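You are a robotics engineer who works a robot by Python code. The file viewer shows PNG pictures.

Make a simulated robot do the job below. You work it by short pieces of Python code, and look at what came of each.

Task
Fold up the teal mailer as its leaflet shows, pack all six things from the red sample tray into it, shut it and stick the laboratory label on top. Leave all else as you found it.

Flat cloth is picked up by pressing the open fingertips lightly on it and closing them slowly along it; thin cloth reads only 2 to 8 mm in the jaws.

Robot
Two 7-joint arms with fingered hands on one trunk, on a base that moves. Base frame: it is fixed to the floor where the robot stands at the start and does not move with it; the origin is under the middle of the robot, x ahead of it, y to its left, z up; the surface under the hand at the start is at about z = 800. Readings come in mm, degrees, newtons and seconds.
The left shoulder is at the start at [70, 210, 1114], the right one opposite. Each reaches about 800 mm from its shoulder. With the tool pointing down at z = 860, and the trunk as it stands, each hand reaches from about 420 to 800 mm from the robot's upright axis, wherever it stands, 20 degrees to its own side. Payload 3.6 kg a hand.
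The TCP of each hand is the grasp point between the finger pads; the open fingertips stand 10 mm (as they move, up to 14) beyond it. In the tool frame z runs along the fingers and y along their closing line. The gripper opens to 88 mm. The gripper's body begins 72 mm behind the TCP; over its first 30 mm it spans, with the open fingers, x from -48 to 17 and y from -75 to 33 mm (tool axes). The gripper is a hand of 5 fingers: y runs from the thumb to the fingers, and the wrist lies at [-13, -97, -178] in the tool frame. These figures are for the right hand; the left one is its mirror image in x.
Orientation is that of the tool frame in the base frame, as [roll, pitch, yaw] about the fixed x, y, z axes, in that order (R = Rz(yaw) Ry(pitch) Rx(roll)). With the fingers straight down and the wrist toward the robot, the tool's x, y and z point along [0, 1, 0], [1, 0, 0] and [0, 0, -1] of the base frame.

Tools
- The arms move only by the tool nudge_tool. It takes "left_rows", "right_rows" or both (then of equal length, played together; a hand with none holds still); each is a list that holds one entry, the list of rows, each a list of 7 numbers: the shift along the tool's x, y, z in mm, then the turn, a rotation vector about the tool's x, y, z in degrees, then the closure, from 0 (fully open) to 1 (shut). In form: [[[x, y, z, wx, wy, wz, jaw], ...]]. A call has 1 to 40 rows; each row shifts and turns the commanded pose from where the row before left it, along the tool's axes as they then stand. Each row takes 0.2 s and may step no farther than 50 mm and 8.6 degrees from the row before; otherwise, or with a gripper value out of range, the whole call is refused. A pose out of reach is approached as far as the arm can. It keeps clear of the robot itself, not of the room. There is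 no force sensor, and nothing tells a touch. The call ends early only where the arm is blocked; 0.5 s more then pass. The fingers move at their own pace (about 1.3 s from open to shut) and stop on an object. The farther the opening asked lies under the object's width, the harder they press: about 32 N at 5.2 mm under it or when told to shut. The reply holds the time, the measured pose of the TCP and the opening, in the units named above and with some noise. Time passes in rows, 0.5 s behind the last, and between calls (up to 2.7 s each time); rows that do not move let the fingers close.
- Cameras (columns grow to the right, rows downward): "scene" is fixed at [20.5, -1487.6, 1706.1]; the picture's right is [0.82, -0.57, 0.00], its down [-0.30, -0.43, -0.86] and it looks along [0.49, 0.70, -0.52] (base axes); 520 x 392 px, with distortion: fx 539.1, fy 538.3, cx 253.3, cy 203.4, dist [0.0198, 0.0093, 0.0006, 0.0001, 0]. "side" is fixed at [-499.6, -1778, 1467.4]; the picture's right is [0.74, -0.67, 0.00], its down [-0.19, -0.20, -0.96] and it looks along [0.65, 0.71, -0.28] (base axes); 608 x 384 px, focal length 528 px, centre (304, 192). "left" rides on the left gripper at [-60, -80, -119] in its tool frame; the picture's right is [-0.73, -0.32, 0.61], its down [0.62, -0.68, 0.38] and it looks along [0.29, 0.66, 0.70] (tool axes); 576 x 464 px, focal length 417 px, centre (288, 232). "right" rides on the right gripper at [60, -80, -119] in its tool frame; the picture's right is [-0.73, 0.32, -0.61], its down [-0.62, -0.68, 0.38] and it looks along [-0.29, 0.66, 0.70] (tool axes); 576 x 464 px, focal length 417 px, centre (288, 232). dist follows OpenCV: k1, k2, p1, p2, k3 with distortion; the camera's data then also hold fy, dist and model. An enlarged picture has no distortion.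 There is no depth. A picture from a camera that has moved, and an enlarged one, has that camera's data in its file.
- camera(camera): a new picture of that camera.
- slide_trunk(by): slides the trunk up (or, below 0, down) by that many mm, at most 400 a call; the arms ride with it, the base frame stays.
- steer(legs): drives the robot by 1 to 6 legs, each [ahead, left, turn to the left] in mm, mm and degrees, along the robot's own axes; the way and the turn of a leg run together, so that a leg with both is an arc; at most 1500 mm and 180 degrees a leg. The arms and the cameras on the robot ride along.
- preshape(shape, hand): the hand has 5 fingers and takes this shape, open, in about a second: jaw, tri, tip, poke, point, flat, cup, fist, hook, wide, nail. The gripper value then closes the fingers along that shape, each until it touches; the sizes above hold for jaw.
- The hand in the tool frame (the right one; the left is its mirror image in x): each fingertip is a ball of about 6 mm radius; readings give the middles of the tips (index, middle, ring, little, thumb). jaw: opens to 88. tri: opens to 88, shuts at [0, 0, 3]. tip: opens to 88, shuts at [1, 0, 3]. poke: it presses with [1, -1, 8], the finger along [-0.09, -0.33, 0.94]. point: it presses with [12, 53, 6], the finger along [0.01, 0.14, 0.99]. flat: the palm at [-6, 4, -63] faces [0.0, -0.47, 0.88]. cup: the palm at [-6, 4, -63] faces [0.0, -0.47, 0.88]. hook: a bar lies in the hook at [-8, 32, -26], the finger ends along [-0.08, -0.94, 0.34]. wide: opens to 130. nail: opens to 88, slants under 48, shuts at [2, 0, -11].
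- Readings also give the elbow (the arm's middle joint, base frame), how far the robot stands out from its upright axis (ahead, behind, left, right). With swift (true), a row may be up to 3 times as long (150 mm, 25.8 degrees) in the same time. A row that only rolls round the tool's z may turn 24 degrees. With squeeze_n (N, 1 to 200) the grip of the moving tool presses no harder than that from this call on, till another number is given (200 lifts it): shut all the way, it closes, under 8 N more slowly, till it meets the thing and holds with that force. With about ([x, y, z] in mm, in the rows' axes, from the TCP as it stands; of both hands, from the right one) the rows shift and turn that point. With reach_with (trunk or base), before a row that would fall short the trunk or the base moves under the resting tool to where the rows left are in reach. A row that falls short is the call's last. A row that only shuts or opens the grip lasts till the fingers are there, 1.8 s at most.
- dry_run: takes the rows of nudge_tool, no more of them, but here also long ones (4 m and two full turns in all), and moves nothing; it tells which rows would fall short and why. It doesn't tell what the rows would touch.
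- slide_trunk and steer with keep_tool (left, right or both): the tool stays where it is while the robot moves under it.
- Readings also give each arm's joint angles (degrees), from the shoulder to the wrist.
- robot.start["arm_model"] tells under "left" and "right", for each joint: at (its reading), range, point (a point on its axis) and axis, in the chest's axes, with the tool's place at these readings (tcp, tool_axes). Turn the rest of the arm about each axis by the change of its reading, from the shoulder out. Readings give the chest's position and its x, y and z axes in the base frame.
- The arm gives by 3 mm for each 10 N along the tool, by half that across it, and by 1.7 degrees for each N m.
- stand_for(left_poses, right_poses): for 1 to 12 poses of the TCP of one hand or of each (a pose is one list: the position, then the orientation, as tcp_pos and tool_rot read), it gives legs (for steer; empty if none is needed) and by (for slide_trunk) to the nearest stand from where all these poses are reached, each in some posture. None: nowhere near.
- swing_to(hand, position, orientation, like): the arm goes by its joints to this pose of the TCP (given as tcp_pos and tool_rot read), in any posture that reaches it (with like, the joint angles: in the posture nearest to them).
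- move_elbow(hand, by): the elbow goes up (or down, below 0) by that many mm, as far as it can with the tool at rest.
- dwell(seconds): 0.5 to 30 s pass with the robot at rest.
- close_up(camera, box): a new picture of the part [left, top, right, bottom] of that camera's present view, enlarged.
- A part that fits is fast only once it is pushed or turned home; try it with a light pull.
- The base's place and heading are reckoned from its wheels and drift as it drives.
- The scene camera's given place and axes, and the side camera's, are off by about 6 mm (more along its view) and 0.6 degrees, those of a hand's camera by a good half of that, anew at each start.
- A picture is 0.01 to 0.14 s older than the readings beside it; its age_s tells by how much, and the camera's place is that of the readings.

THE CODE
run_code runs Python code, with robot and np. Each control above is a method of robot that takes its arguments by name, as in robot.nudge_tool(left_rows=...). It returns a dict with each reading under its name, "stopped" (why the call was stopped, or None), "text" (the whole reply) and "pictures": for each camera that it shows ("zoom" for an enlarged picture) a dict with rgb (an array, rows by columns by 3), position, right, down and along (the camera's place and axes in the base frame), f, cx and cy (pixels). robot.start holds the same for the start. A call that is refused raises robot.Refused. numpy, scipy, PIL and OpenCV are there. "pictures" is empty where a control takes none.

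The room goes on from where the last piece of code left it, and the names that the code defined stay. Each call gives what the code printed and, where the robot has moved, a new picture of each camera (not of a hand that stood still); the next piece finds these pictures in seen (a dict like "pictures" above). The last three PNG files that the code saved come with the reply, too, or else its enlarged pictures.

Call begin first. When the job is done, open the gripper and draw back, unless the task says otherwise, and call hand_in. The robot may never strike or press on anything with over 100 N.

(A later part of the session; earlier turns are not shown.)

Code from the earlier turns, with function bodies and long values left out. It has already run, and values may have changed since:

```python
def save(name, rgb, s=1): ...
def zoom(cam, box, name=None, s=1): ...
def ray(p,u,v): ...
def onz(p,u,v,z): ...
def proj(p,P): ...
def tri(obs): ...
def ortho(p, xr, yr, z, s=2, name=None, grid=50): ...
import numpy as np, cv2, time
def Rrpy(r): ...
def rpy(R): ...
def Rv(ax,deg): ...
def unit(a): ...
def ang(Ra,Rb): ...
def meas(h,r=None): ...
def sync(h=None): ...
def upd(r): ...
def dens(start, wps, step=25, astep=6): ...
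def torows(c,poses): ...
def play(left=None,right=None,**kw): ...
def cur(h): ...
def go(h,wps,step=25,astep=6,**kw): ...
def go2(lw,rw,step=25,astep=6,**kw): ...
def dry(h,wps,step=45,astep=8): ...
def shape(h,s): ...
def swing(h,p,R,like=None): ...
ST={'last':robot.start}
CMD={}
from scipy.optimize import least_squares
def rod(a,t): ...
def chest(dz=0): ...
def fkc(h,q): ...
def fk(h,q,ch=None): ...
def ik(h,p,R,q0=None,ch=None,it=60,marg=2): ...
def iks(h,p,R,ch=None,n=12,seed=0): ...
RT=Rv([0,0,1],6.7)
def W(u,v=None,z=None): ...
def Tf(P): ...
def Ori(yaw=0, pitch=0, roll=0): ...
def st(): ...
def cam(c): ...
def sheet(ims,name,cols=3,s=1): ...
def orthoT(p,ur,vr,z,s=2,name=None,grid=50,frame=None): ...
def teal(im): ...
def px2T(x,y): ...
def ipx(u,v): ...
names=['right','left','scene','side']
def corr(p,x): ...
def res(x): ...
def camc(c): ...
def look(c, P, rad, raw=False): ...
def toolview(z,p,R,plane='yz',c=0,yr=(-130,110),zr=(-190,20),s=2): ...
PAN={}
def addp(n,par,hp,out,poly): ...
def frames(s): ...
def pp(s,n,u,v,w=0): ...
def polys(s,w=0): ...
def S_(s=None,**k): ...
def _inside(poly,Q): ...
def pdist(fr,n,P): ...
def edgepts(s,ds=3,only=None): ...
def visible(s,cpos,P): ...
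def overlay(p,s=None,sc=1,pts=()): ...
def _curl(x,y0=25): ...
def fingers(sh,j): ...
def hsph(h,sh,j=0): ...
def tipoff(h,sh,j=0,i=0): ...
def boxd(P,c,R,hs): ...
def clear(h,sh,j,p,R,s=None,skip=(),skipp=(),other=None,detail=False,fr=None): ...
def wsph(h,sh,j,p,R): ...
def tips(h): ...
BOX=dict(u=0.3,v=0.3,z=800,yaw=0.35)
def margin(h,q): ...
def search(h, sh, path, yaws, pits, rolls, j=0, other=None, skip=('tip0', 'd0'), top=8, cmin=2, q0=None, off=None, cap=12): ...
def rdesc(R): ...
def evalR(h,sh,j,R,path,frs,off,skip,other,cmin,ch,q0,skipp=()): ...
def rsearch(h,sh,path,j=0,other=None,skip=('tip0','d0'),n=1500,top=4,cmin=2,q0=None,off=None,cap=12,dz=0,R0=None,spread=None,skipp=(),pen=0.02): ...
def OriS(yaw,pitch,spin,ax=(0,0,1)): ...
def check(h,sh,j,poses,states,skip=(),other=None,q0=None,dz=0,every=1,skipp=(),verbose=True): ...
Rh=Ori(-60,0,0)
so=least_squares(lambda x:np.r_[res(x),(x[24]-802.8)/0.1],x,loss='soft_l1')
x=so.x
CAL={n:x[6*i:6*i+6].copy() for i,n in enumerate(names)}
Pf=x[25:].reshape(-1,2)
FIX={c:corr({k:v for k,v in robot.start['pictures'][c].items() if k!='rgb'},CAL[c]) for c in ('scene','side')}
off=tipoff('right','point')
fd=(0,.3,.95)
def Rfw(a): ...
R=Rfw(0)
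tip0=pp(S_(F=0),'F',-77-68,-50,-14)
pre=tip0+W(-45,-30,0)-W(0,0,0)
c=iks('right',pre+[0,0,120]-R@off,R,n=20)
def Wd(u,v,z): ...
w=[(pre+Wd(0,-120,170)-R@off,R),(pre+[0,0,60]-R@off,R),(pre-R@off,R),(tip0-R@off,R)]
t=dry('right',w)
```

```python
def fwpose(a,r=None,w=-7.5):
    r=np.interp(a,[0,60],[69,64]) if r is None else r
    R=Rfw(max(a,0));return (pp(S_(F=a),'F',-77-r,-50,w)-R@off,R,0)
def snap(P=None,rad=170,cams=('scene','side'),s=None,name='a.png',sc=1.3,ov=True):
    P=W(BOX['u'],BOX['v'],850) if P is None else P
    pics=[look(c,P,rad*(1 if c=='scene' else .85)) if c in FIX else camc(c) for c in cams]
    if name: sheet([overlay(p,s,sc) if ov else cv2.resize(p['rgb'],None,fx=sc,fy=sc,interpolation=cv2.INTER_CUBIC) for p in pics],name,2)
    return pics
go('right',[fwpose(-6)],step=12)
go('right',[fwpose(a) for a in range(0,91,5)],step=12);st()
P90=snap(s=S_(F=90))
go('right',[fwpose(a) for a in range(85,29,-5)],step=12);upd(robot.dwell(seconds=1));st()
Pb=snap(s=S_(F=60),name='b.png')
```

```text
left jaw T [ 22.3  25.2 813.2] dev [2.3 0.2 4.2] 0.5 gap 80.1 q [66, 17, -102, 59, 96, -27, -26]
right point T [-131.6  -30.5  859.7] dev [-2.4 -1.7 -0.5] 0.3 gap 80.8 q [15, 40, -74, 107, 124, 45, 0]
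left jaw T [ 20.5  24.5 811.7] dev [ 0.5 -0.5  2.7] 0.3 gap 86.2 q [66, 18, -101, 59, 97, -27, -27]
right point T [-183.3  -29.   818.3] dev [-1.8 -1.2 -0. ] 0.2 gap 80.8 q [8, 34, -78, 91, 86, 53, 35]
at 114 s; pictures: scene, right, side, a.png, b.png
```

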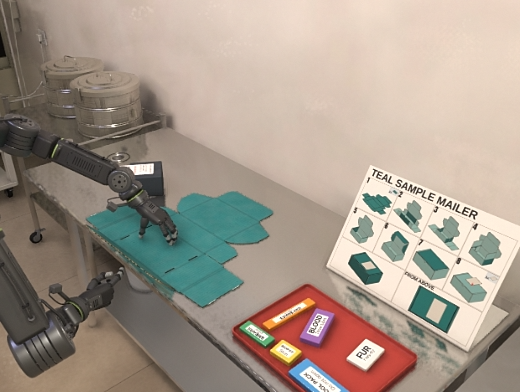

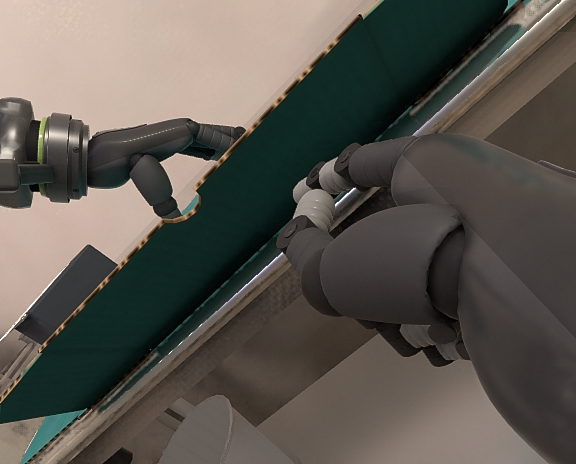

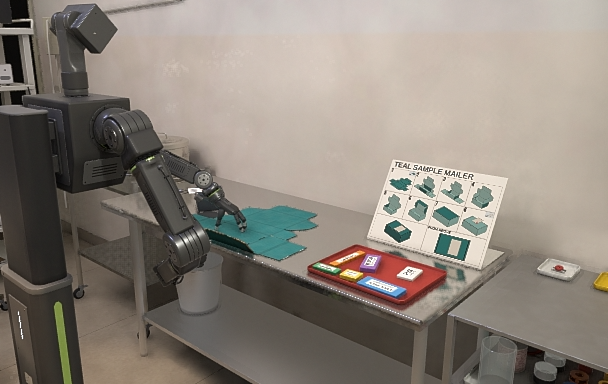

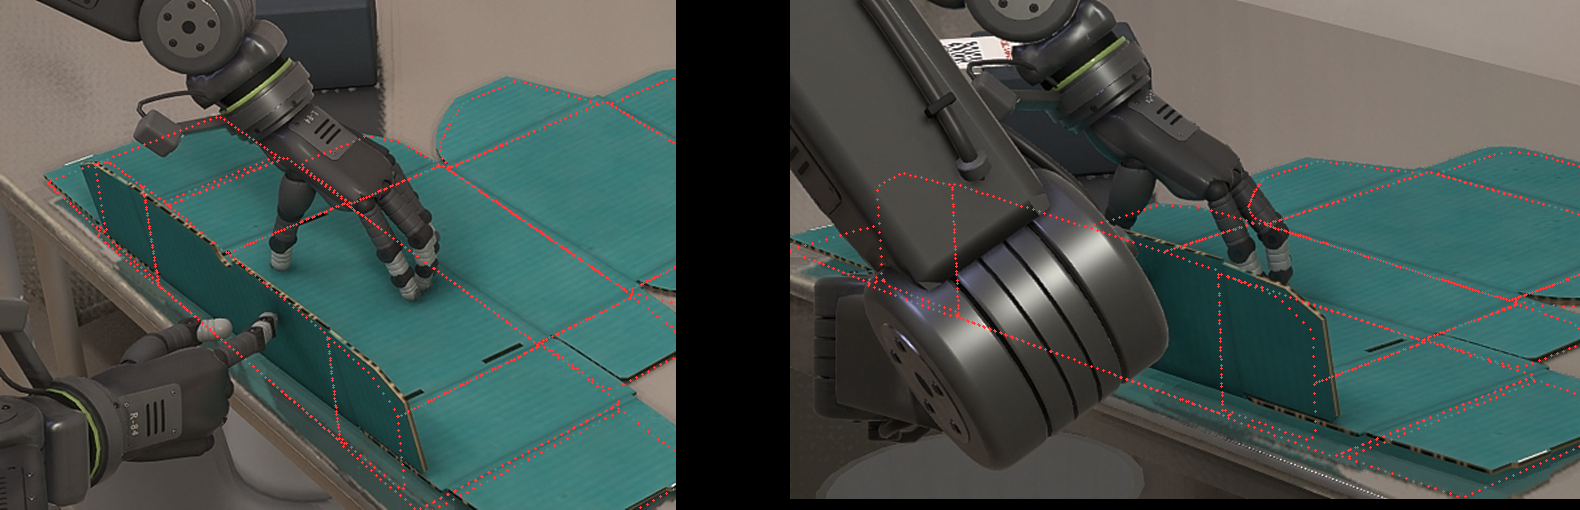

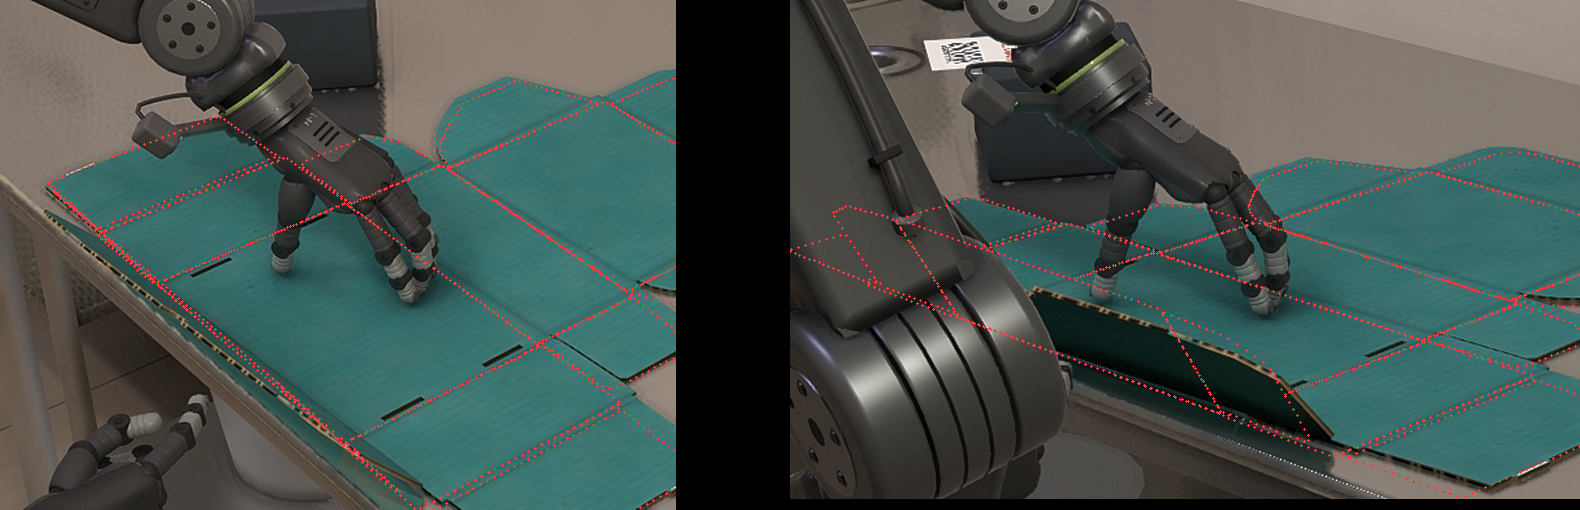

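```python
lib5=r'''
from scipy.optimize import minimize
from scipy.ndimage import map_coordinates
def prep(p):
    im=np.log(p['rgb'].astype(np.float32)+25);im=cv2.GaussianBlur(im,(0,0),0.9)
    gx=cv2.Sobel(im,cv2.CV_32F,1,0)/8;gy=cv2.Sobel(im,cv2.CV_32F,0,1)/8
    xx=(gx*gx).sum(-1);yy=(gy*gy).sum(-1);xy=(gx*gy).sum(-1);m=xx+yy
    f=p['rgb'].astype(np.float32);tl=((f[...,1]-f[...,0])>0.22*f[...,1]+3)&((f[...,2]-f[...,0])>0.12*f[...,1])
    tl=cv2.morphologyEx(tl.astype(np.uint8),cv2.MORPH_OPEN,np.ones((3,3),np.uint8))
    near=cv2.dilate(tl,np.ones((11,11),np.uint8))
    w=near/(m+0.03**2)
    return np.stack([(xx-yy)*w,2*xy*w],-1)
def fit(pics,s0,keys,only=None,scan=None,sig=(5,2.5,1.3),verbose=True):
    s=dict(s0);pr=[prep(p) for p in pics]
    def score(s,E,vis=None):
        P,D=edgepts(s,4,only) if vis is None else fixed(s)
        tot=0
        for i,(p,e) in enumerate(zip(pics,E)):
            v=visible(s,p['position'],P) if vis is None else vis[i]
            a=proj(p,P[v]);b=proj(p,P[v]+D[v]);t=b-a;L=np.linalg.norm(t,axis=1)+1e-9;t/=L[:,None]
            wt=np.minimum(1,L*((P[v]-p['position'])@p['along'])/p['f']*1.5)*((P[v]-p['position'])@p['along']>30)
            c2=t[:,1]**2-t[:,0]**2;s2=-2*t[:,0]*t[:,1]
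            tot+=(wt*(map_coordinates(e[...,0],[a[:,1]-.5,a[:,0]-.5],order=1)*c2+map_coordinates(e[...,1],[a[:,1]-.5,a[:,0]-.5],order=1)*s2)).sum()
        return tot
    loc={}
    for n,pn in PAN.items():
        if only and n not in only: continue
        A=[];B=[];pl=np.c_[pn['poly'],np.zeros(len(pn['poly']))]
        for a,b in zip(pl,np.roll(pl,-1,0)):
            m=max(1,int(np.linalg.norm(b-a)/4));t=(np.arange(m)+.5)/m;A.append(a+(b-a)*t[:,None]);B.append(np.tile(unit(b-a),(m,1)))
        if n=='base':
            for su in(1,-1):
                for sv in(1,-1):
                    t=np.arange(26,57,1.5);A.append(np.c_[su*t,np.full_like(t,sv*111.3),np.full_like(t,1)]);B.append(np.tile([1.,0,0],(len(t),1)))
        loc[n]=(np.vstack(A),np.vstack(B))
    def fixed(s):
        fr=frames(s);return np.vstack([loc[n][0]@fr[n][0].T+fr[n][1] for n in loc]),np.vstack([loc[n][1]@fr[n][0].T for n in loc])
    sc=np.array([{'u':1,'v':1,'z':1,'yaw':.4,'pit':.4,'rol':.4}.get(k,1.) for k in keys])
    for si,sg in enumerate(sig):
        E=[cv2.GaussianBlur(e,(0,0),sg) for e in pr]
        for k,vals in (scan or {}).items() if si<2 else []:
            v=[score(S_(s,**{k:a}),E) for a in vals];s[k]=float(list(vals)[int(np.argmax(v))])
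        P,_=fixed(s);vis=[visible(s,p['position'],P) for p in pics]
        x0=np.array([s.get(k,0) for k in keys],float)
        f=lambda x:-score(S_(s,**dict(zip(keys,x0+x*sc))),E,vis)
        o=minimize(f,np.zeros(len(keys)),method='L-BFGS-B',bounds=[(-4*sg,4*sg)]*len(keys),options=dict(eps=0.15,maxiter=25))
        s.update({k:round(float(a),2) for k,a in zip(keys,x0+o.x*sc)})
    if verbose: print({k:s[k] for k in keys},round(-o.fun))
    return s
def fitpts(s0,keys,ob):
    # ob: (pic,panel,u,v,px,py)
    f=lambda x:np.concatenate([proj(p,pp(S_(s0,**dict(zip(keys,x))),n,u,v))-[a,b] for p,n,u,v,a,b in ob])
    o=least_squares(f,[s0.get(k,0)+.01 for k in keys]);s=S_(s0,**{k:round(float(a),2) for k,a in zip(keys,o.x)});print({k:s[k] for k in keys},np.abs(o.fun).max().round(1));return s
def show(pics,s=None,name='a.png',sc=1.3,cols=2): sheet([overlay(p,s,sc) for p in pics],name,cols)
'''
open('lib5.py','w').write(lib5); exec(lib5)
t=time.time()
Pb2=Pb+[camc('right'),camc('left')]
BOX=fit(Pb2,S_(F=55,u=5,yaw=2),['u','v','yaw','F','pit'],scan={'yaw':np.arange(-2,6,.5),'F':range(30,75,3)});print(time.time()-t)
s90=fit(P90,S_(F=85,pit=3),['u','v','yaw','F','pit','z'],scan={'F':range(60,95,3)},only=['base','F','FL','FR','SL','SR','IR','IL'])
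show(Pb2,sc=1.1)
```

```text
{'u': 7.05, 'v': -0.87, 'yaw': 2.69, 'F': 47.13, 'pit': 0.02} 1786
10.28442096710205
{'u': 5.59, 'v': -2.26, 'yaw': 2.76, 'F': 77.78, 'pit': 2.54, 'z': 806.12} 652
at 114 s; pictures: a.png
```

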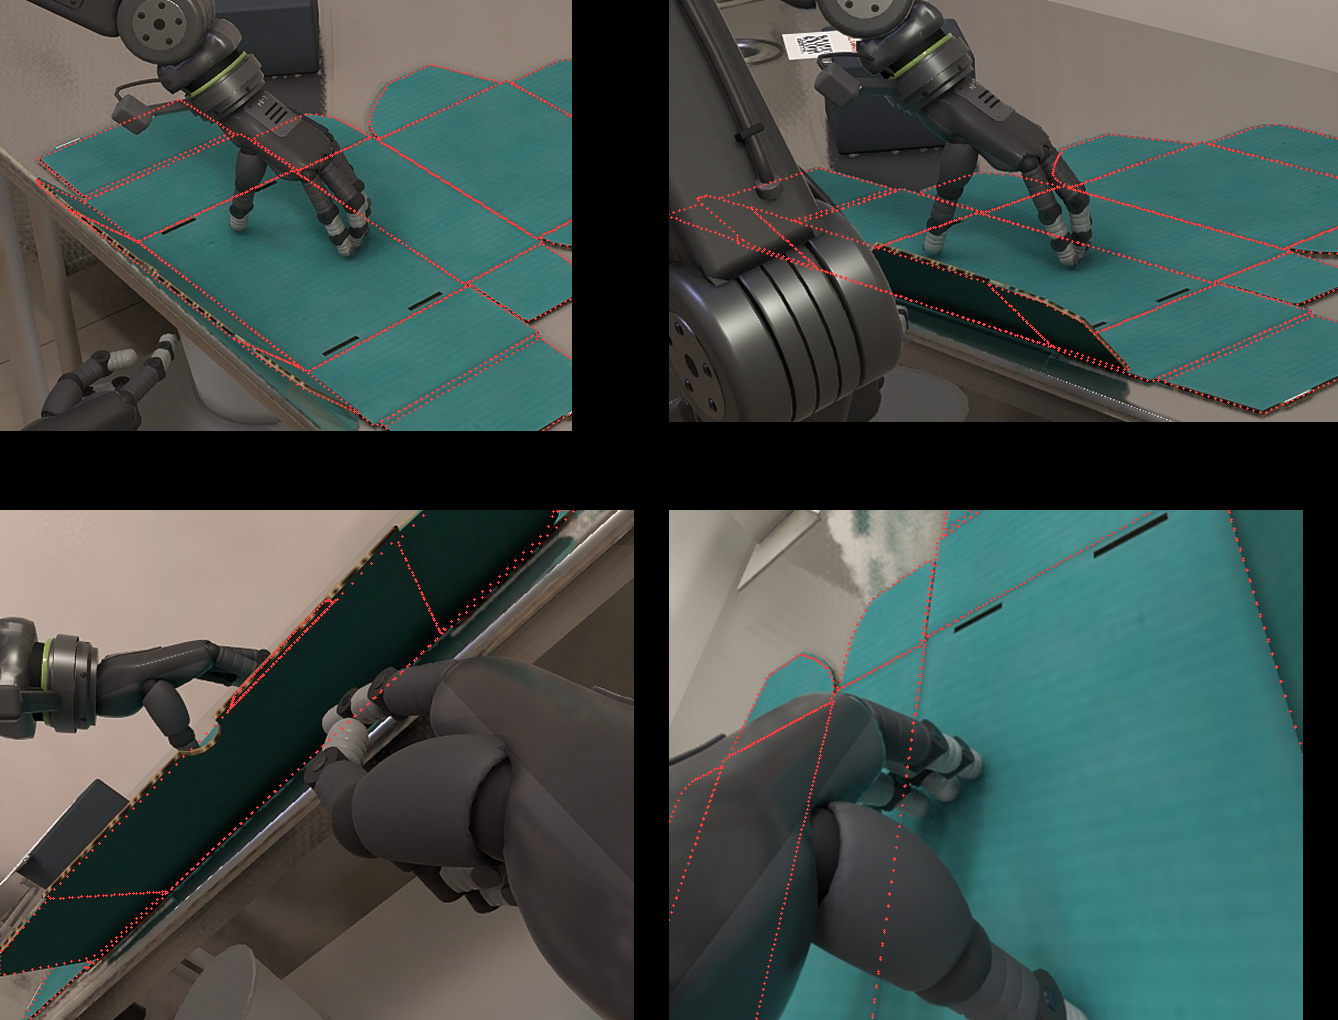

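```python
BOX['pit']=0
def B_(u,v,z,s=None): 
    s=s or BOX; return W(s['u'],s['v'],0)+RT@Rv([0,0,1],s['yaw'])@np.array([u,v,z],float)
def OriB(yaw=0,pitch=0,roll=0): return Ori(yaw+BOX['yaw'],pitch,roll)
for yaw in (-90,-75):
  for ro in (0,-8):
    for u in (-10,0):
        R=OriB(yaw,1,ro);p=B_(u,0,812);q,e=ik('left',p,R)
        print(yaw,ro,u,clear('left','jaw',0,p,R,S_(F=128),skipp=('base',),skip=('tip0','tip1','tip2','tip4','d0','d1','d2','d4'),detail=True)[:2],np.round(q),round(e,1))
```

```text
-90 0 -10 [(-2.9, 'F', 'f0'), (17.8, 'table', 'f0')] [ 61.  11. -89.  45. 112. -47. -71.] 0.2
-90 0 0 [(7.0, 'F', 'f0'), (17.8, 'table', 'f0')] [ 61.   8. -88.  39. 113. -50. -75.] 0.0
-90 -8 -10 [(4.4, 'F', 'f0'), (16.5, 'table', 'f2')] [ 61.   1. -86.  25. 117. -60. -79.] 0.3
-90 -8 0 [(14.4, 'F', 'f0'), (16.5, 'table', 'f2')] [ 62.  -2. -83.  18. 117. -62. -82.] 6.3
-75 0 -10 [(-4.6, 'F', 'f4'), (17.8, 'table', 'f0')] [ 63.  16. -97.  58. 103. -33. -45.] 0.3
-75 0 0 [(5.3, 'F', 'f4'), (17.8, 'table', 'f0')] [ 63.  14. -95.  53. 105. -35. -49.] 0.0
-75 -8 -10 [(2.9, 'F', 'f4'), (16.5, 'table', 'f2')] [ 61.  12. -91.  47. 112. -43. -54.] 0.0
-75 -8 0 [(12.6, 'F', 'f4'), (16.5, 'table', 'f2')] [ 61.   9. -89.  41. 114. -46. -58.] 0.0
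at 114 s; pictures: none, as the robot has not moved
```

```python
def rel(h,d,R=None,j=None,step=15,**kw): return go(h,[(CMD[h][0]+Wd(*d),R,j)],step=step,**kw)
rel('left',(0,0,16))
R=OriB(-85,0,0)
go('left',[(B_(-2,0,825),R,0),(B_(-2,0,813),R,0,6),(B_(-2,0,806),R,0,2)]);st();print(ST['last']['left_fingertips'])
def fwpose(a,r=62,w=-7.5,v=-22):
    R=Rv([0,0,1],BOX['yaw'])@OriS(42,np.interp(a,[0,130],[76,42]),90,fd);return (pp(S_(F=a),'F',-77-r,v,w)-R@off,R,0)
oth=wsph('left','jaw',0,*CMD['left'])
aa=list(range(35,126,10))
print(check('right','point',0,[fwpose(a) for a in aa],[S_(F=max(a,47)) for a in aa],('tip0',),oth,verbose=False))
go('right',[fwpose(a) for a in range(35,121,5)],step=12);st()
Pa=snap(name=None,rad=200)+[camc('left')]
s1=fit(Pa,S_(F=118),['u','v','yaw','F'],scan={'F':range(100,130,2)})
show(Pa[:2],s1)
```

```text
left jaw T [  6.1  -0.6 810.9] dev [1.  0.4 4.9] 0.6 gap 86.0 q [60, 10, -88, 44, 109, -44, -67]
right point T [-183.7  -28.8  818.4] dev [-2.2 -1.   0.1] 0.2 gap 80.8 q [8, 34, -78, 88, 85, 53, 37]
[[-4.9, 48.9, 1.8], [8.4, 50.2, 2.9], [23.0, 50.5, -0.1], [36.0, 46.5, -16.6], [0.2, -49.9, 1.5]]
((4.0, 'F', 'd0', 2), 12, 0.0, [11, 32, -78, 89, 89, 48, 33], [27, 35, -76, 102, 152, 44, -21])
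left jaw T [  7.9  -0.8 811.5] dev [2.8 0.1 5.5] 1.0 gap 86.8 q [60, 10, -88, 44, 108, -44, -66]
right point T [-93.8  -7.9 856. ] dev [-2.8 -1.4 -1. ] 0.2 gap 0.0 q [25, 36, -75, 104, 148, 44, -19]
{'u': 8.55, 'v': -1.15, 'yaw': 2.56, 'F': 116.65} 1423
at 122 s; pictures: scene, right, left, side, a.png
```

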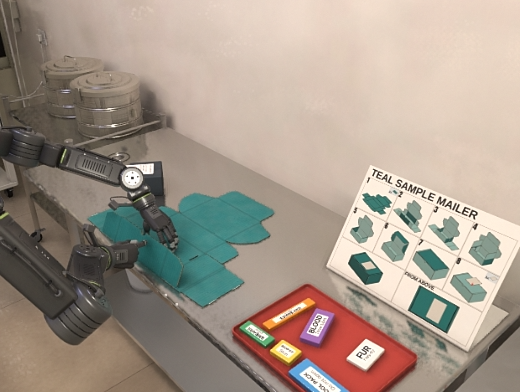

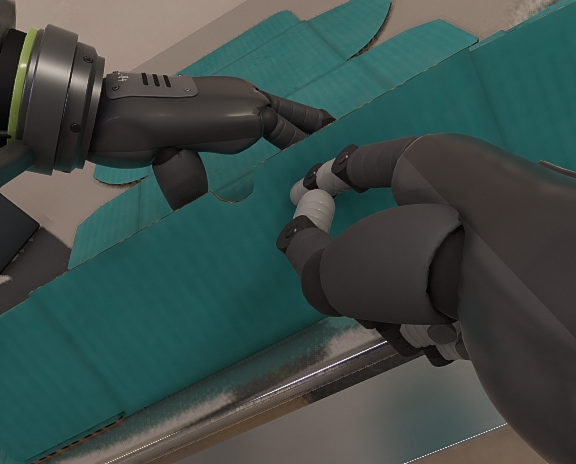

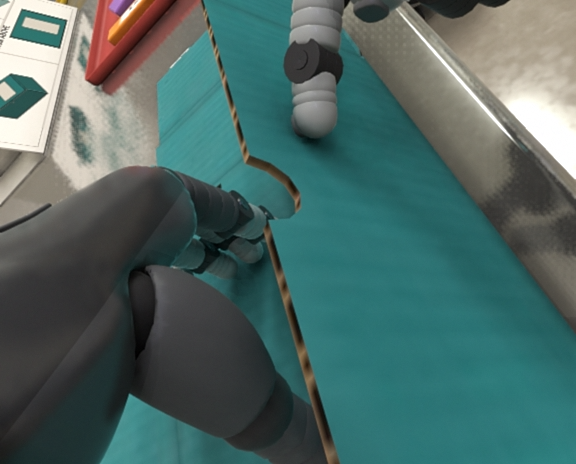

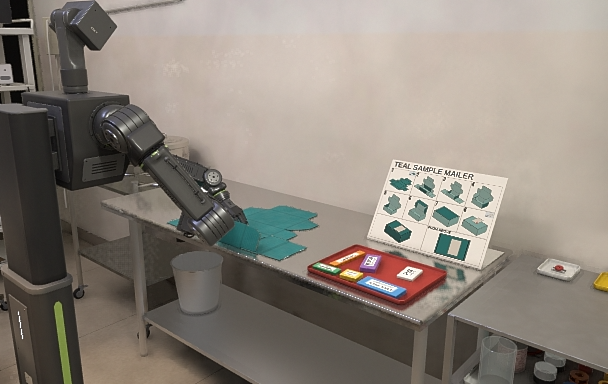

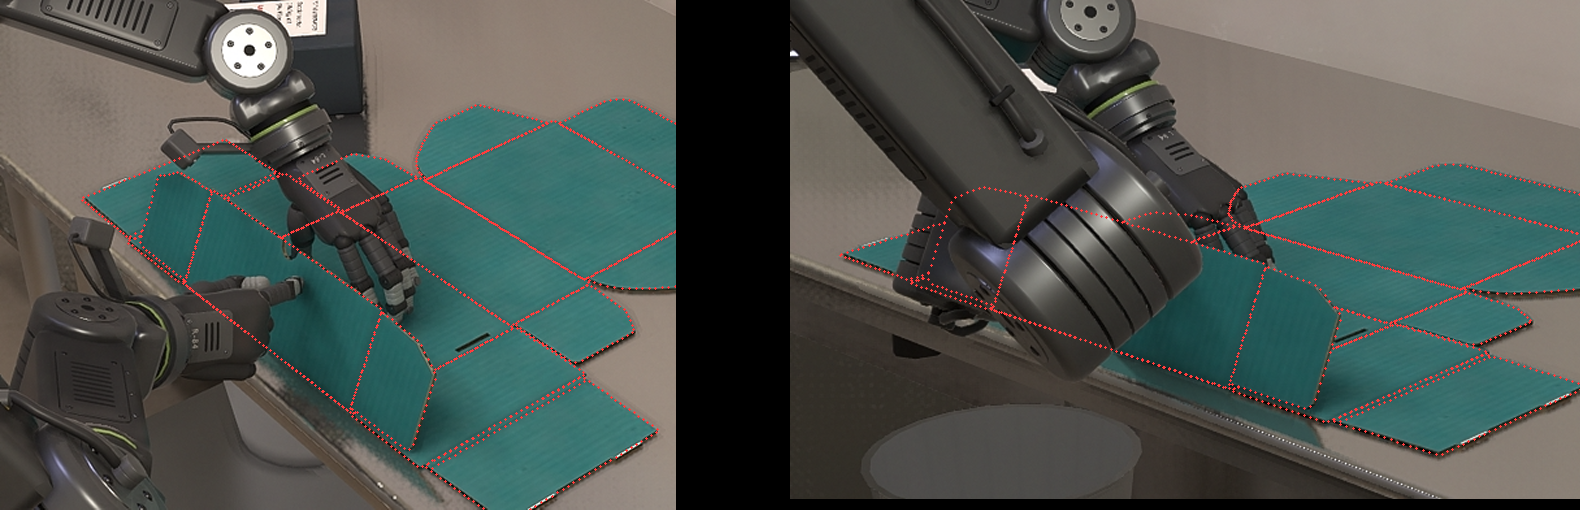

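```python
go('right',[fwpose(125)],step=6)
Pa=[look('scene',B_(-30,0,840),150),camc('left')];s1=fit(Pa,S_(s1,F=121),['F'],scan={'F':range(110,130,1)})
go('right',[fwpose(a) for a in range(120,64,-5)],step=12);upd(robot.dwell(seconds=1))
Pa=snap(name=None,rad=200)+[camc('left')]
BOX=fit(Pa,S_(s1,F=88),['u','v','yaw','F'],scan={'F':range(70,100,1)})
upd(robot.dwell(seconds=10))
Pa=snap(name=None,rad=200)+[camc('left')]
BOX=fit(Pa,BOX,['u','v','yaw','F'],scan={'F':range(70,100,1)})
show(Pa[:2])
```

```text
{'F': 122.14} 634
{'u': 10.51, 'v': -1.43, 'yaw': 2.54, 'F': 78.2} 1613
{'u': 10.43, 'v': -0.6, 'yaw': 2.58, 'F': 78.18} 1626
at 137 s; pictures: scene, right, side, a.png
```

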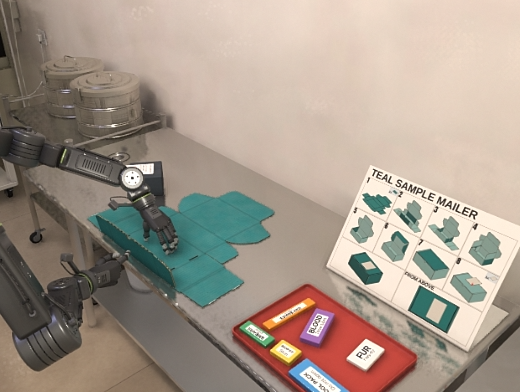

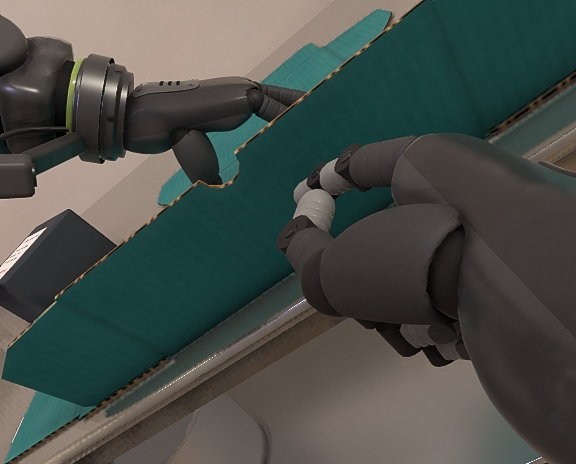

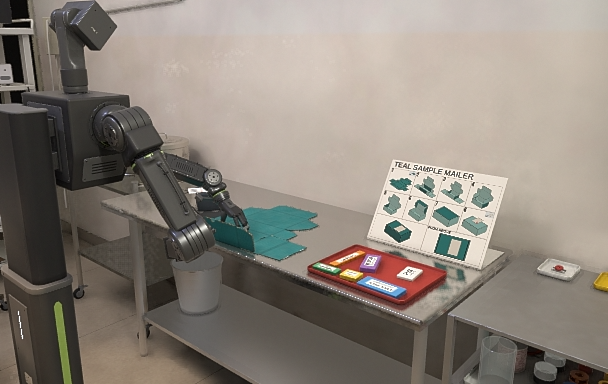

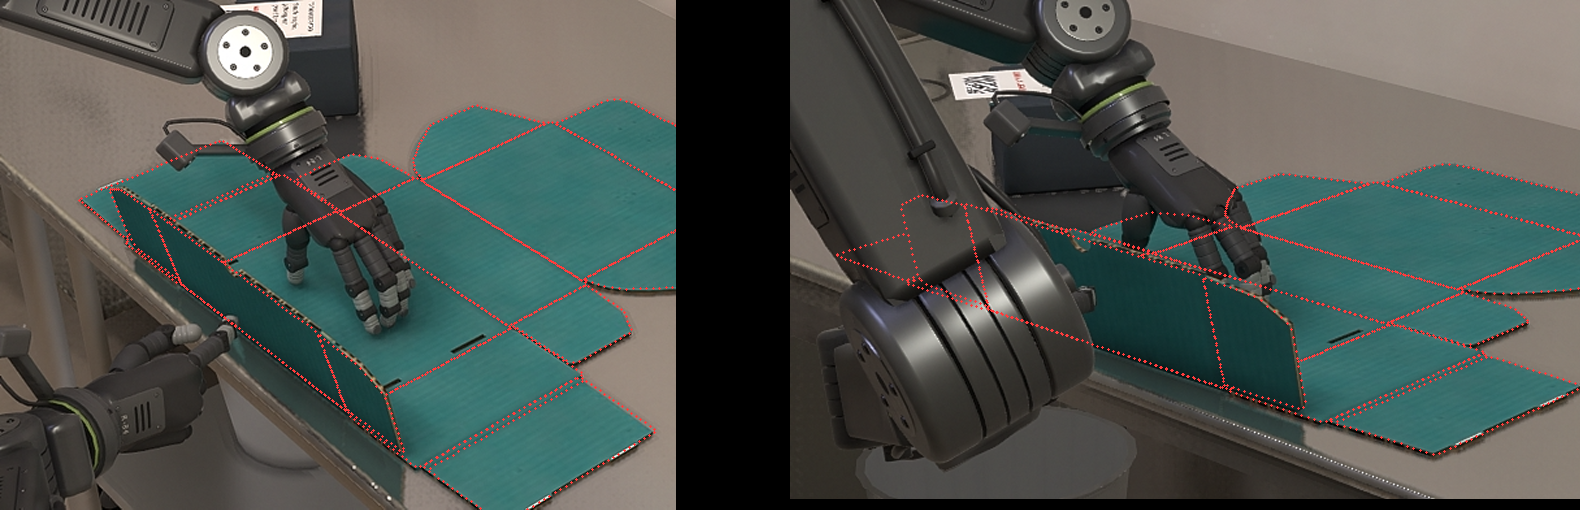

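```python
rel('left',(0,0,16))
R=OriB(-80,0,0)
go('left',[(B_(14,0,822),R,0),(B_(14,0,813),R,0,6),(B_(14,0,806),R,0,2)]);st()
def fwpose(a,r=60,w=-7.5,v=-22):
    R=Rv([0,0,1],BOX['yaw'])@OriS(42,np.interp(a,[0,140],[76,36]),90,fd);return (pp(S_(F=a),'F',-77-r,v,w)-R@off,R,0)
oth=wsph('left','jaw',0,*CMD['left'])
aa=list(range(70,142,10))
print(check('right','point',0,[fwpose(a) for a in aa],[S_(F=max(a,78)) for a in aa],('tip0','d0'),oth,verbose=False))
print(clear('left','jaw',0,*CMD['left'],S_(F=140),skipp=('base',),skip=('tip0','tip1','tip2','tip4','d0','d1','d2','d4'),detail=True))
go('right',[fwpose(a) for a in range(70,139,4)],step=12);st()
Pa=[look('scene',B_(-30,0,840),170),camc('left')];s1=fit(Pa,S_(F=135),['F','u'],scan={'F':range(125,142,1)})
show(Pa,s1)
```

```text
left jaw T [ 26.2  -0.5 811.3] dev [ 1.8 -0.5  5.3] 0.9 gap 85.8 q [60, 6, -86, 36, 108, -44, -67]
right point T [-148.7  -10.   847.4] dev [-1.1 -1.6 -0.3] 0.2 gap 80.5 q [10, 35, -71, 101, 109, 40, 10]
((10.4, 'F', 'f0', 1), 2, 4.3, [12, 35, -70, 101, 118, 40, 2], [41, 34, -90, 100, 162, 50, -18])
[(9.7, 'F', 'f4'), (11.0, 'table', 'f0'), (20.6, 'B', 'tip3'), (60.9, 'SR', 'f1')]
left jaw T [ 25.7  -1.1 812.1] dev [ 1.3 -1.1  6.1] 0.8 gap 81.6 q [60, 6, -86, 36, 108, -44, -67]
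right point T [-76.4  -6.9 850.1] dev [-3.9 -1.5  2. ] 0.7 gap 0.1 q [30, 34, -77, 102, 162, 49, -30]
{'F': 134.87, 'u': 10.21} 741
at 143 s; pictures: scene, right, left, side, a.png
```

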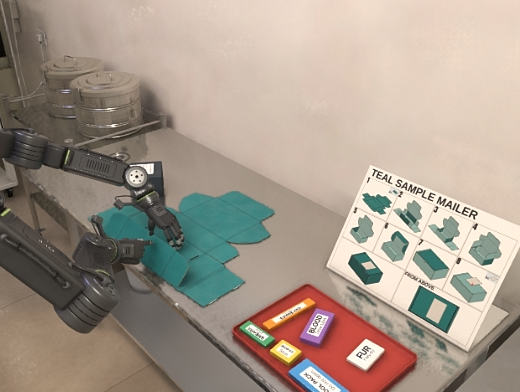

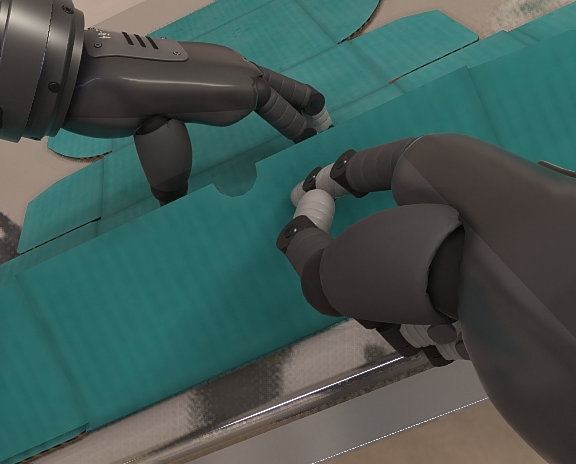

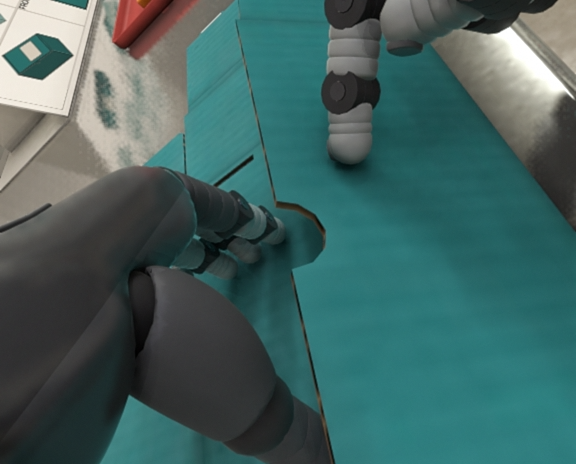

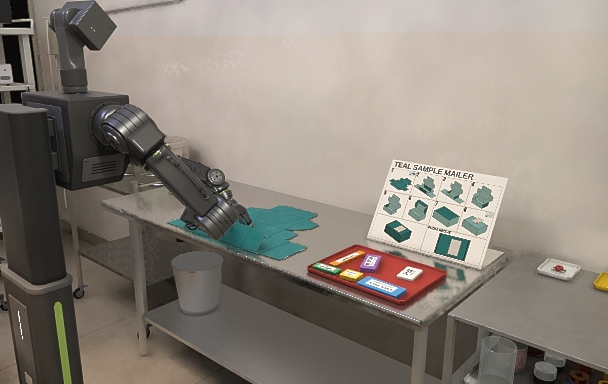

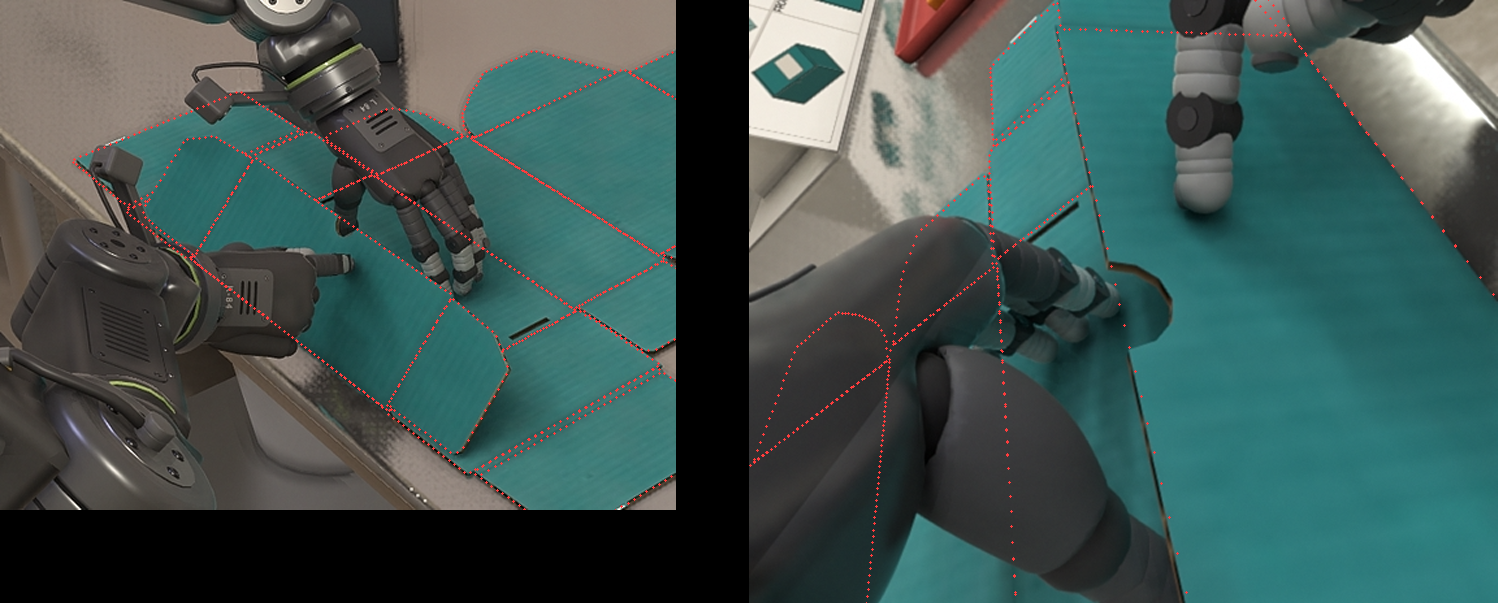

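```python
go('right',[fwpose(140)],step=6)
go('right',[fwpose(a) for a in range(135,69,-5)],step=12);upd(robot.dwell(seconds=.6))
Pa=snap(name=None,rad=200)+[camc('left')]
BOX=fit(Pa,S_(F=88),['u','v','yaw','F'],scan={'F':range(78,100,1)})
```

```text
{'u': 9.99, 'v': -1.94, 'yaw': 2.56, 'F': 98.91} 1586
at 149 s; pictures: scene, right, left, side, 166_zoom.png, 167_zoom.png
```

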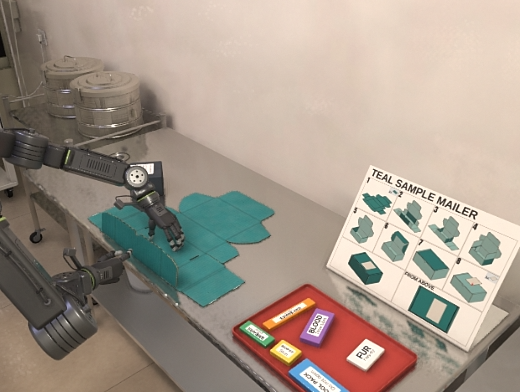

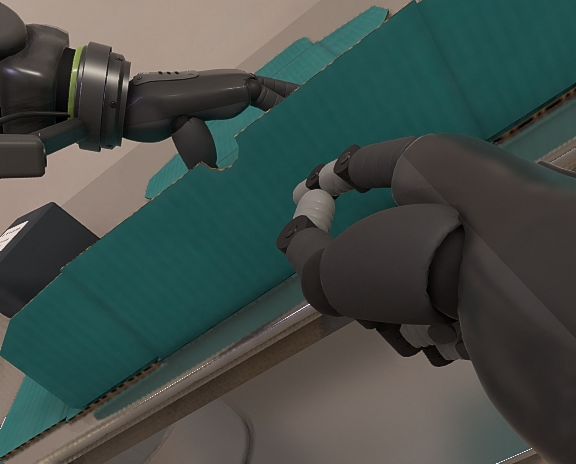

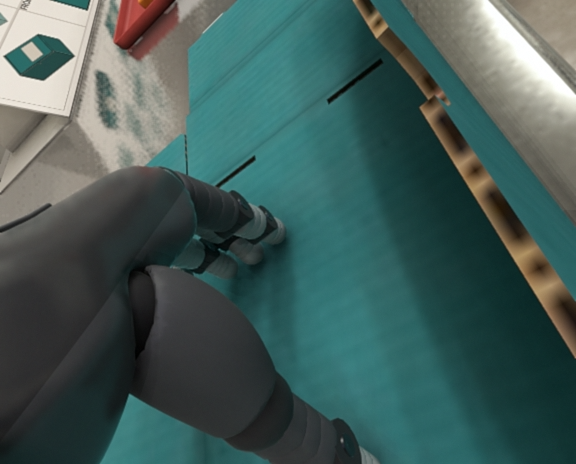

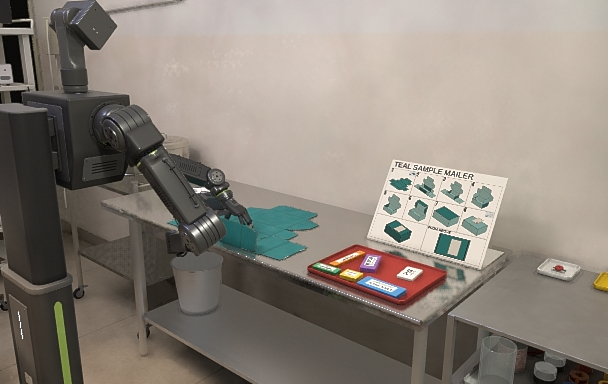

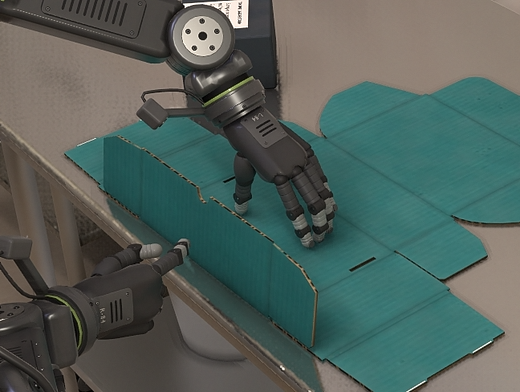

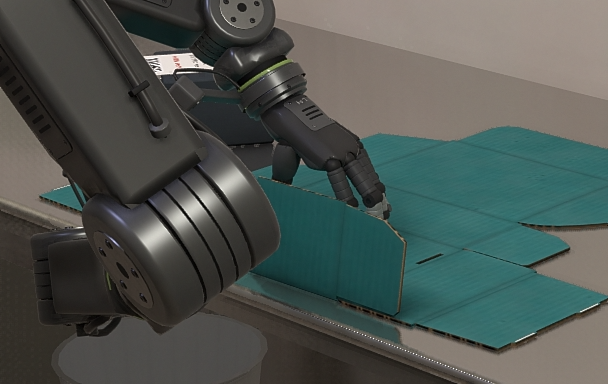

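```python
Pa=snap(name=None,rad=170)+[camc('left'),camc('right')]
BOX=fit(Pa,S_(F=95),['u','v','yaw','F','FL','FR'],scan={'F':range(80,115,1)})
show(Pa,sc=1.1)
```

```text
{'u': 10.2, 'v': -1.21, 'yaw': 2.47, 'F': 101.68, 'FL': -1.9, 'FR': -1.28} 1660
at 149 s; pictures: a.png
```

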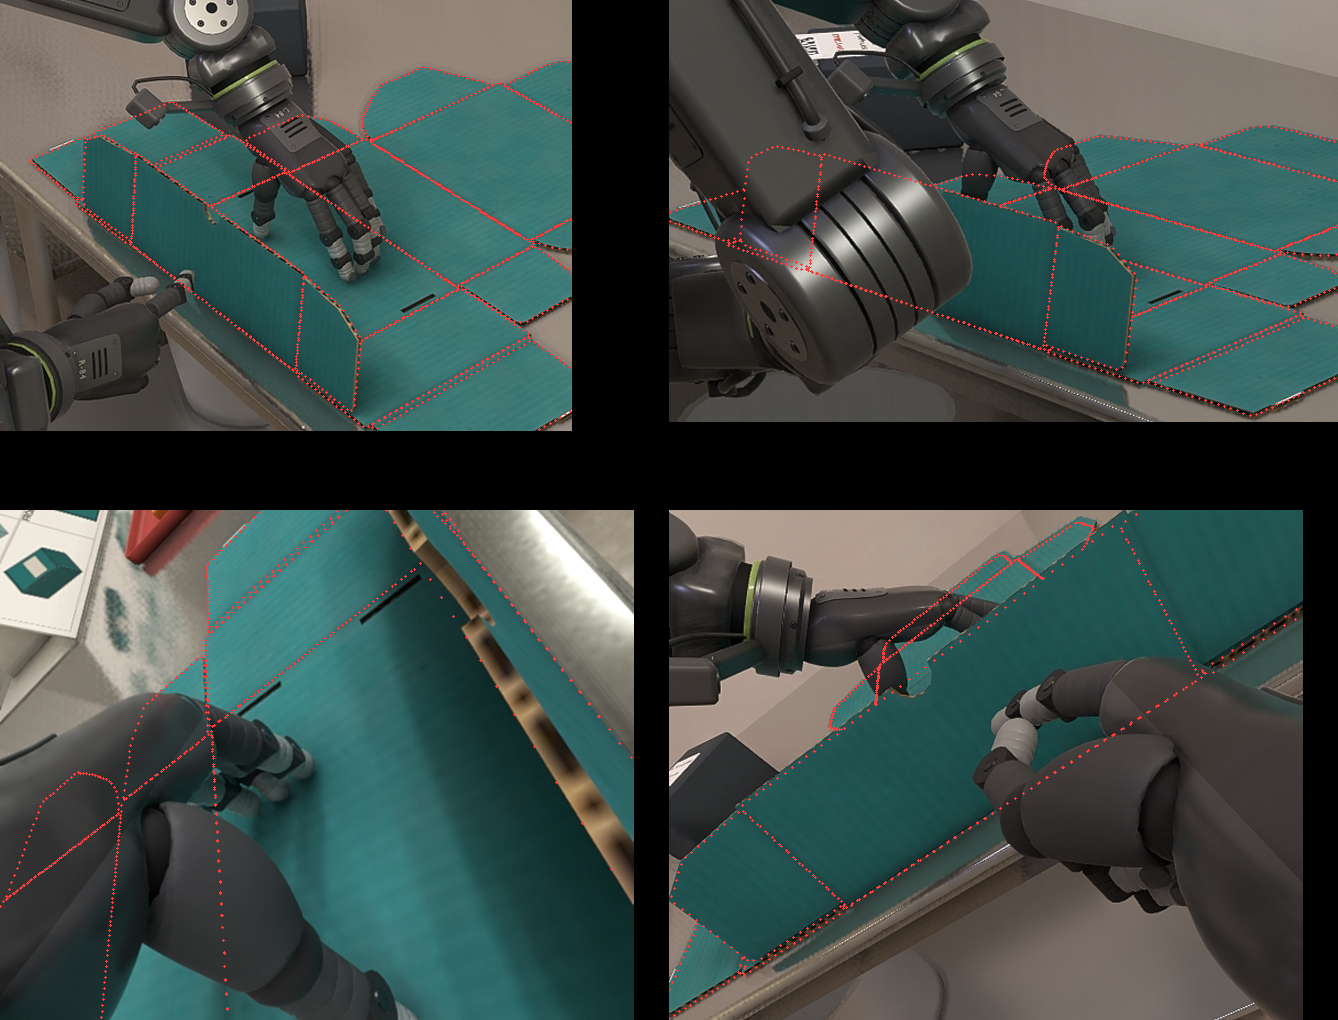

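```python
BOX.update(F=100,FL=0,FR=0)
oth=wsph('left','jaw',0,*CMD['left'])
Rb=OriB(25,0,0)
def bpose(a,r=71,w=7.5,v=-85): return (pp(S_(F=a),'F',-77-r,v,w)-Rb@off,Rb,0)
aa=list(range(104,50,-8))
print(check('right','point',0,[bpose(a) for a in aa],[S_(F=min(a,100)) for a in aa],('tip0','d0'),oth,q0=[70,40,-100,90,70,-30,20.],verbose=False))
up=bpose(106,r=71)[0]+[0,0,45]
w=[(CMD['right'][0]+Wd(-10,-60,80),None,0),(up+Wd(-20,-30,20),Rb,0),(up,Rb,0),bpose(106)]
print(dry('right',w))
ps=dens(cur('right'),w);print(check('right','point',0,ps,[BOX]*len(ps),(),oth,verbose=False))
```

```text
((-7.2, 'F', 'f0', 1), 25, 0.2, [62, 48, -96, 108, 31, -45, 55], [56, 53, -96, 119, 21, -50, 62])
right hand would fall short: row 2, 3, 4 (row 2: joint 3, 5 at its end (1 is at the shoulder); short by 35.0 mm and 33.0 degrees; another posture of the arm reaches the last pose; with reach_with the robot looks for a place from which the rows are in reach)
right fingertips at the last pose, as now bent (base frame): [[483.0, -363.0, 871.0], [446.0, -412.0, 919.0], [451.0, -424.0, 924.0], [457.0, -432.0, 927.0], [460.0, -376.0, 893.0]]
((-2.3, 'F', 'f0', 24), 2, 55.5, [18, 40, -78, 106, 121, 45, 4], [93, 37, -145, 105, 162, 26, -52])
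at 149 s; pictures: scene, side
```

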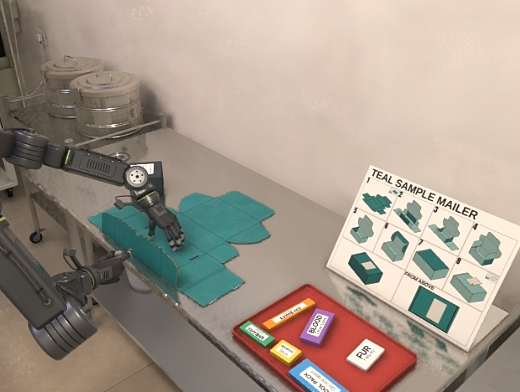

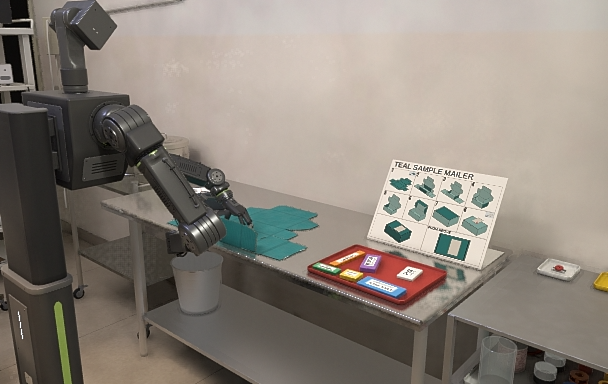

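```python
go('right',[(CMD['right'][0]+Wd(0,-170,130),None,0)])
swing('right',W(-90,-230,990),Rb,like=[75,55,-105,110,40,-45,50]);shape('right','poke');st()
offp=tipoff('right','poke')
Rb=OriB(25,8,0)
def bpose(a,r=71,w=7.5,v=-88): return (pp(S_(F=a),'F',-77-r,v,w)-Rb@offp,Rb,0)
print(check('right','poke',0,[bpose(a) for a in aa],[S_(F=min(a,100)) for a in aa],('tip0','d0'),oth,verbose=False))
w=[(bpose(106)[0]+[0,0,45],Rb,0),bpose(106)];print(dry('right',w))
ps=dens(cur('right'),w);print(check('right','poke',0,ps,[BOX]*len(ps),(),oth,verbose=False))
```

```text
left jaw T [ 26.6  -2.7 812.2] dev [ 2.1 -2.7  6.2] 1.0 gap 86.1 q [61, 6, -89, 36, 112, -43, -67]
right poke T [ -90.2 -228.9  988.8] dev [-0.2  1.1 -1.2] 0.1 gap 0.0 q [82, 72, -100, 122, 58, -44, 35]
((0.2, 'F', 'f0', 1), 31, 0.3, [63, 43, -98, 102, 21, -39, 64], [57, 48, -97, 113, 12, -46, 70])
every row is in reach
right fingertips at the last pose, as now bent (base frame): [[487.0, -364.0, 866.0], [481.0, -379.0, 905.0], [485.0, -393.0, 912.0], [490.0, -402.0, 915.0], [476.0, -363.0, 901.0]]
((0.5, 'F', 'f4', 8), 24, 0.0, [80, 68, -100, 120, 53, -43, 40], [62, 43, -97, 101, 21, -39, 63])
at 156 s; pictures: scene, right, side
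```

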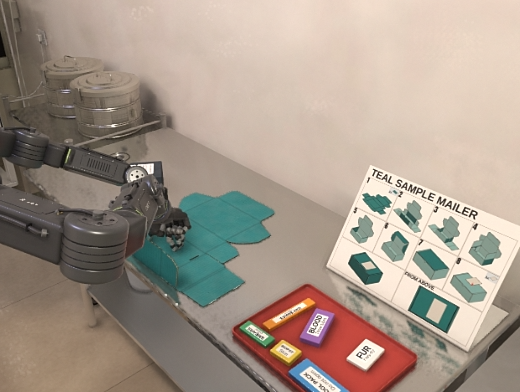

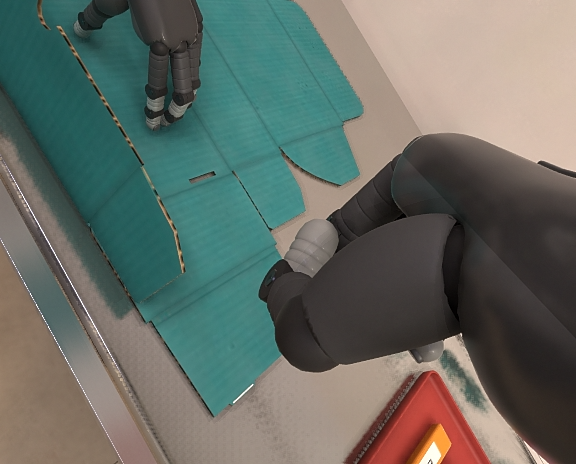

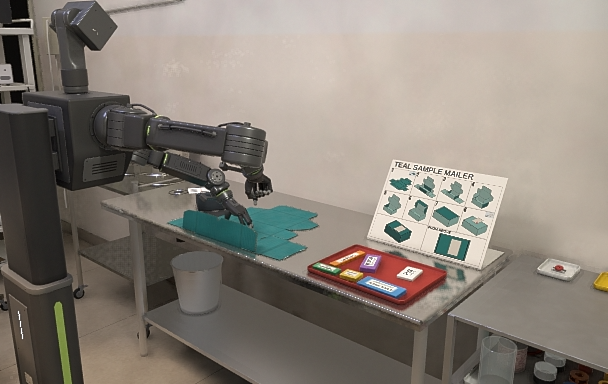

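```python
def getstate(keys,s0=None,scan=None,cams=('left','right'),rad=190,P=None,only=None):
    global Pa
    Pa=[look('scene',B_(0,0,850) if P is None else P,rad),look('side',B_(0,0,850) if P is None else P,rad*.85)]+[camc(c) for c in cams]
    return fit(Pa,s0 or BOX,keys,scan=scan,only=only)
go('right',w[:1]);go('right',[bpose(106,73)],step=12)
go('right',[bpose(a,73) for a in range(102,61,-4)],step=12)
s1=getstate(['F','u','yaw'],S_(F=66),{'F':range(55,80)},cams=('right',))
go('right',[bpose(a,73) for a in range(66,107,4)],step=12)
BOX=getstate(['F','u','v','yaw'],S_(F=95),{'F':range(75,105)},cams=('right','left'));show(Pa[:2])
```

```text
{'F': 62.73, 'u': 10.76, 'yaw': 2.65} 1726
{'F': 76.65, 'u': 10.22, 'v': -1.79, 'yaw': 2.63} 1744
at 167 s; pictures: scene, right, side, a.png
```

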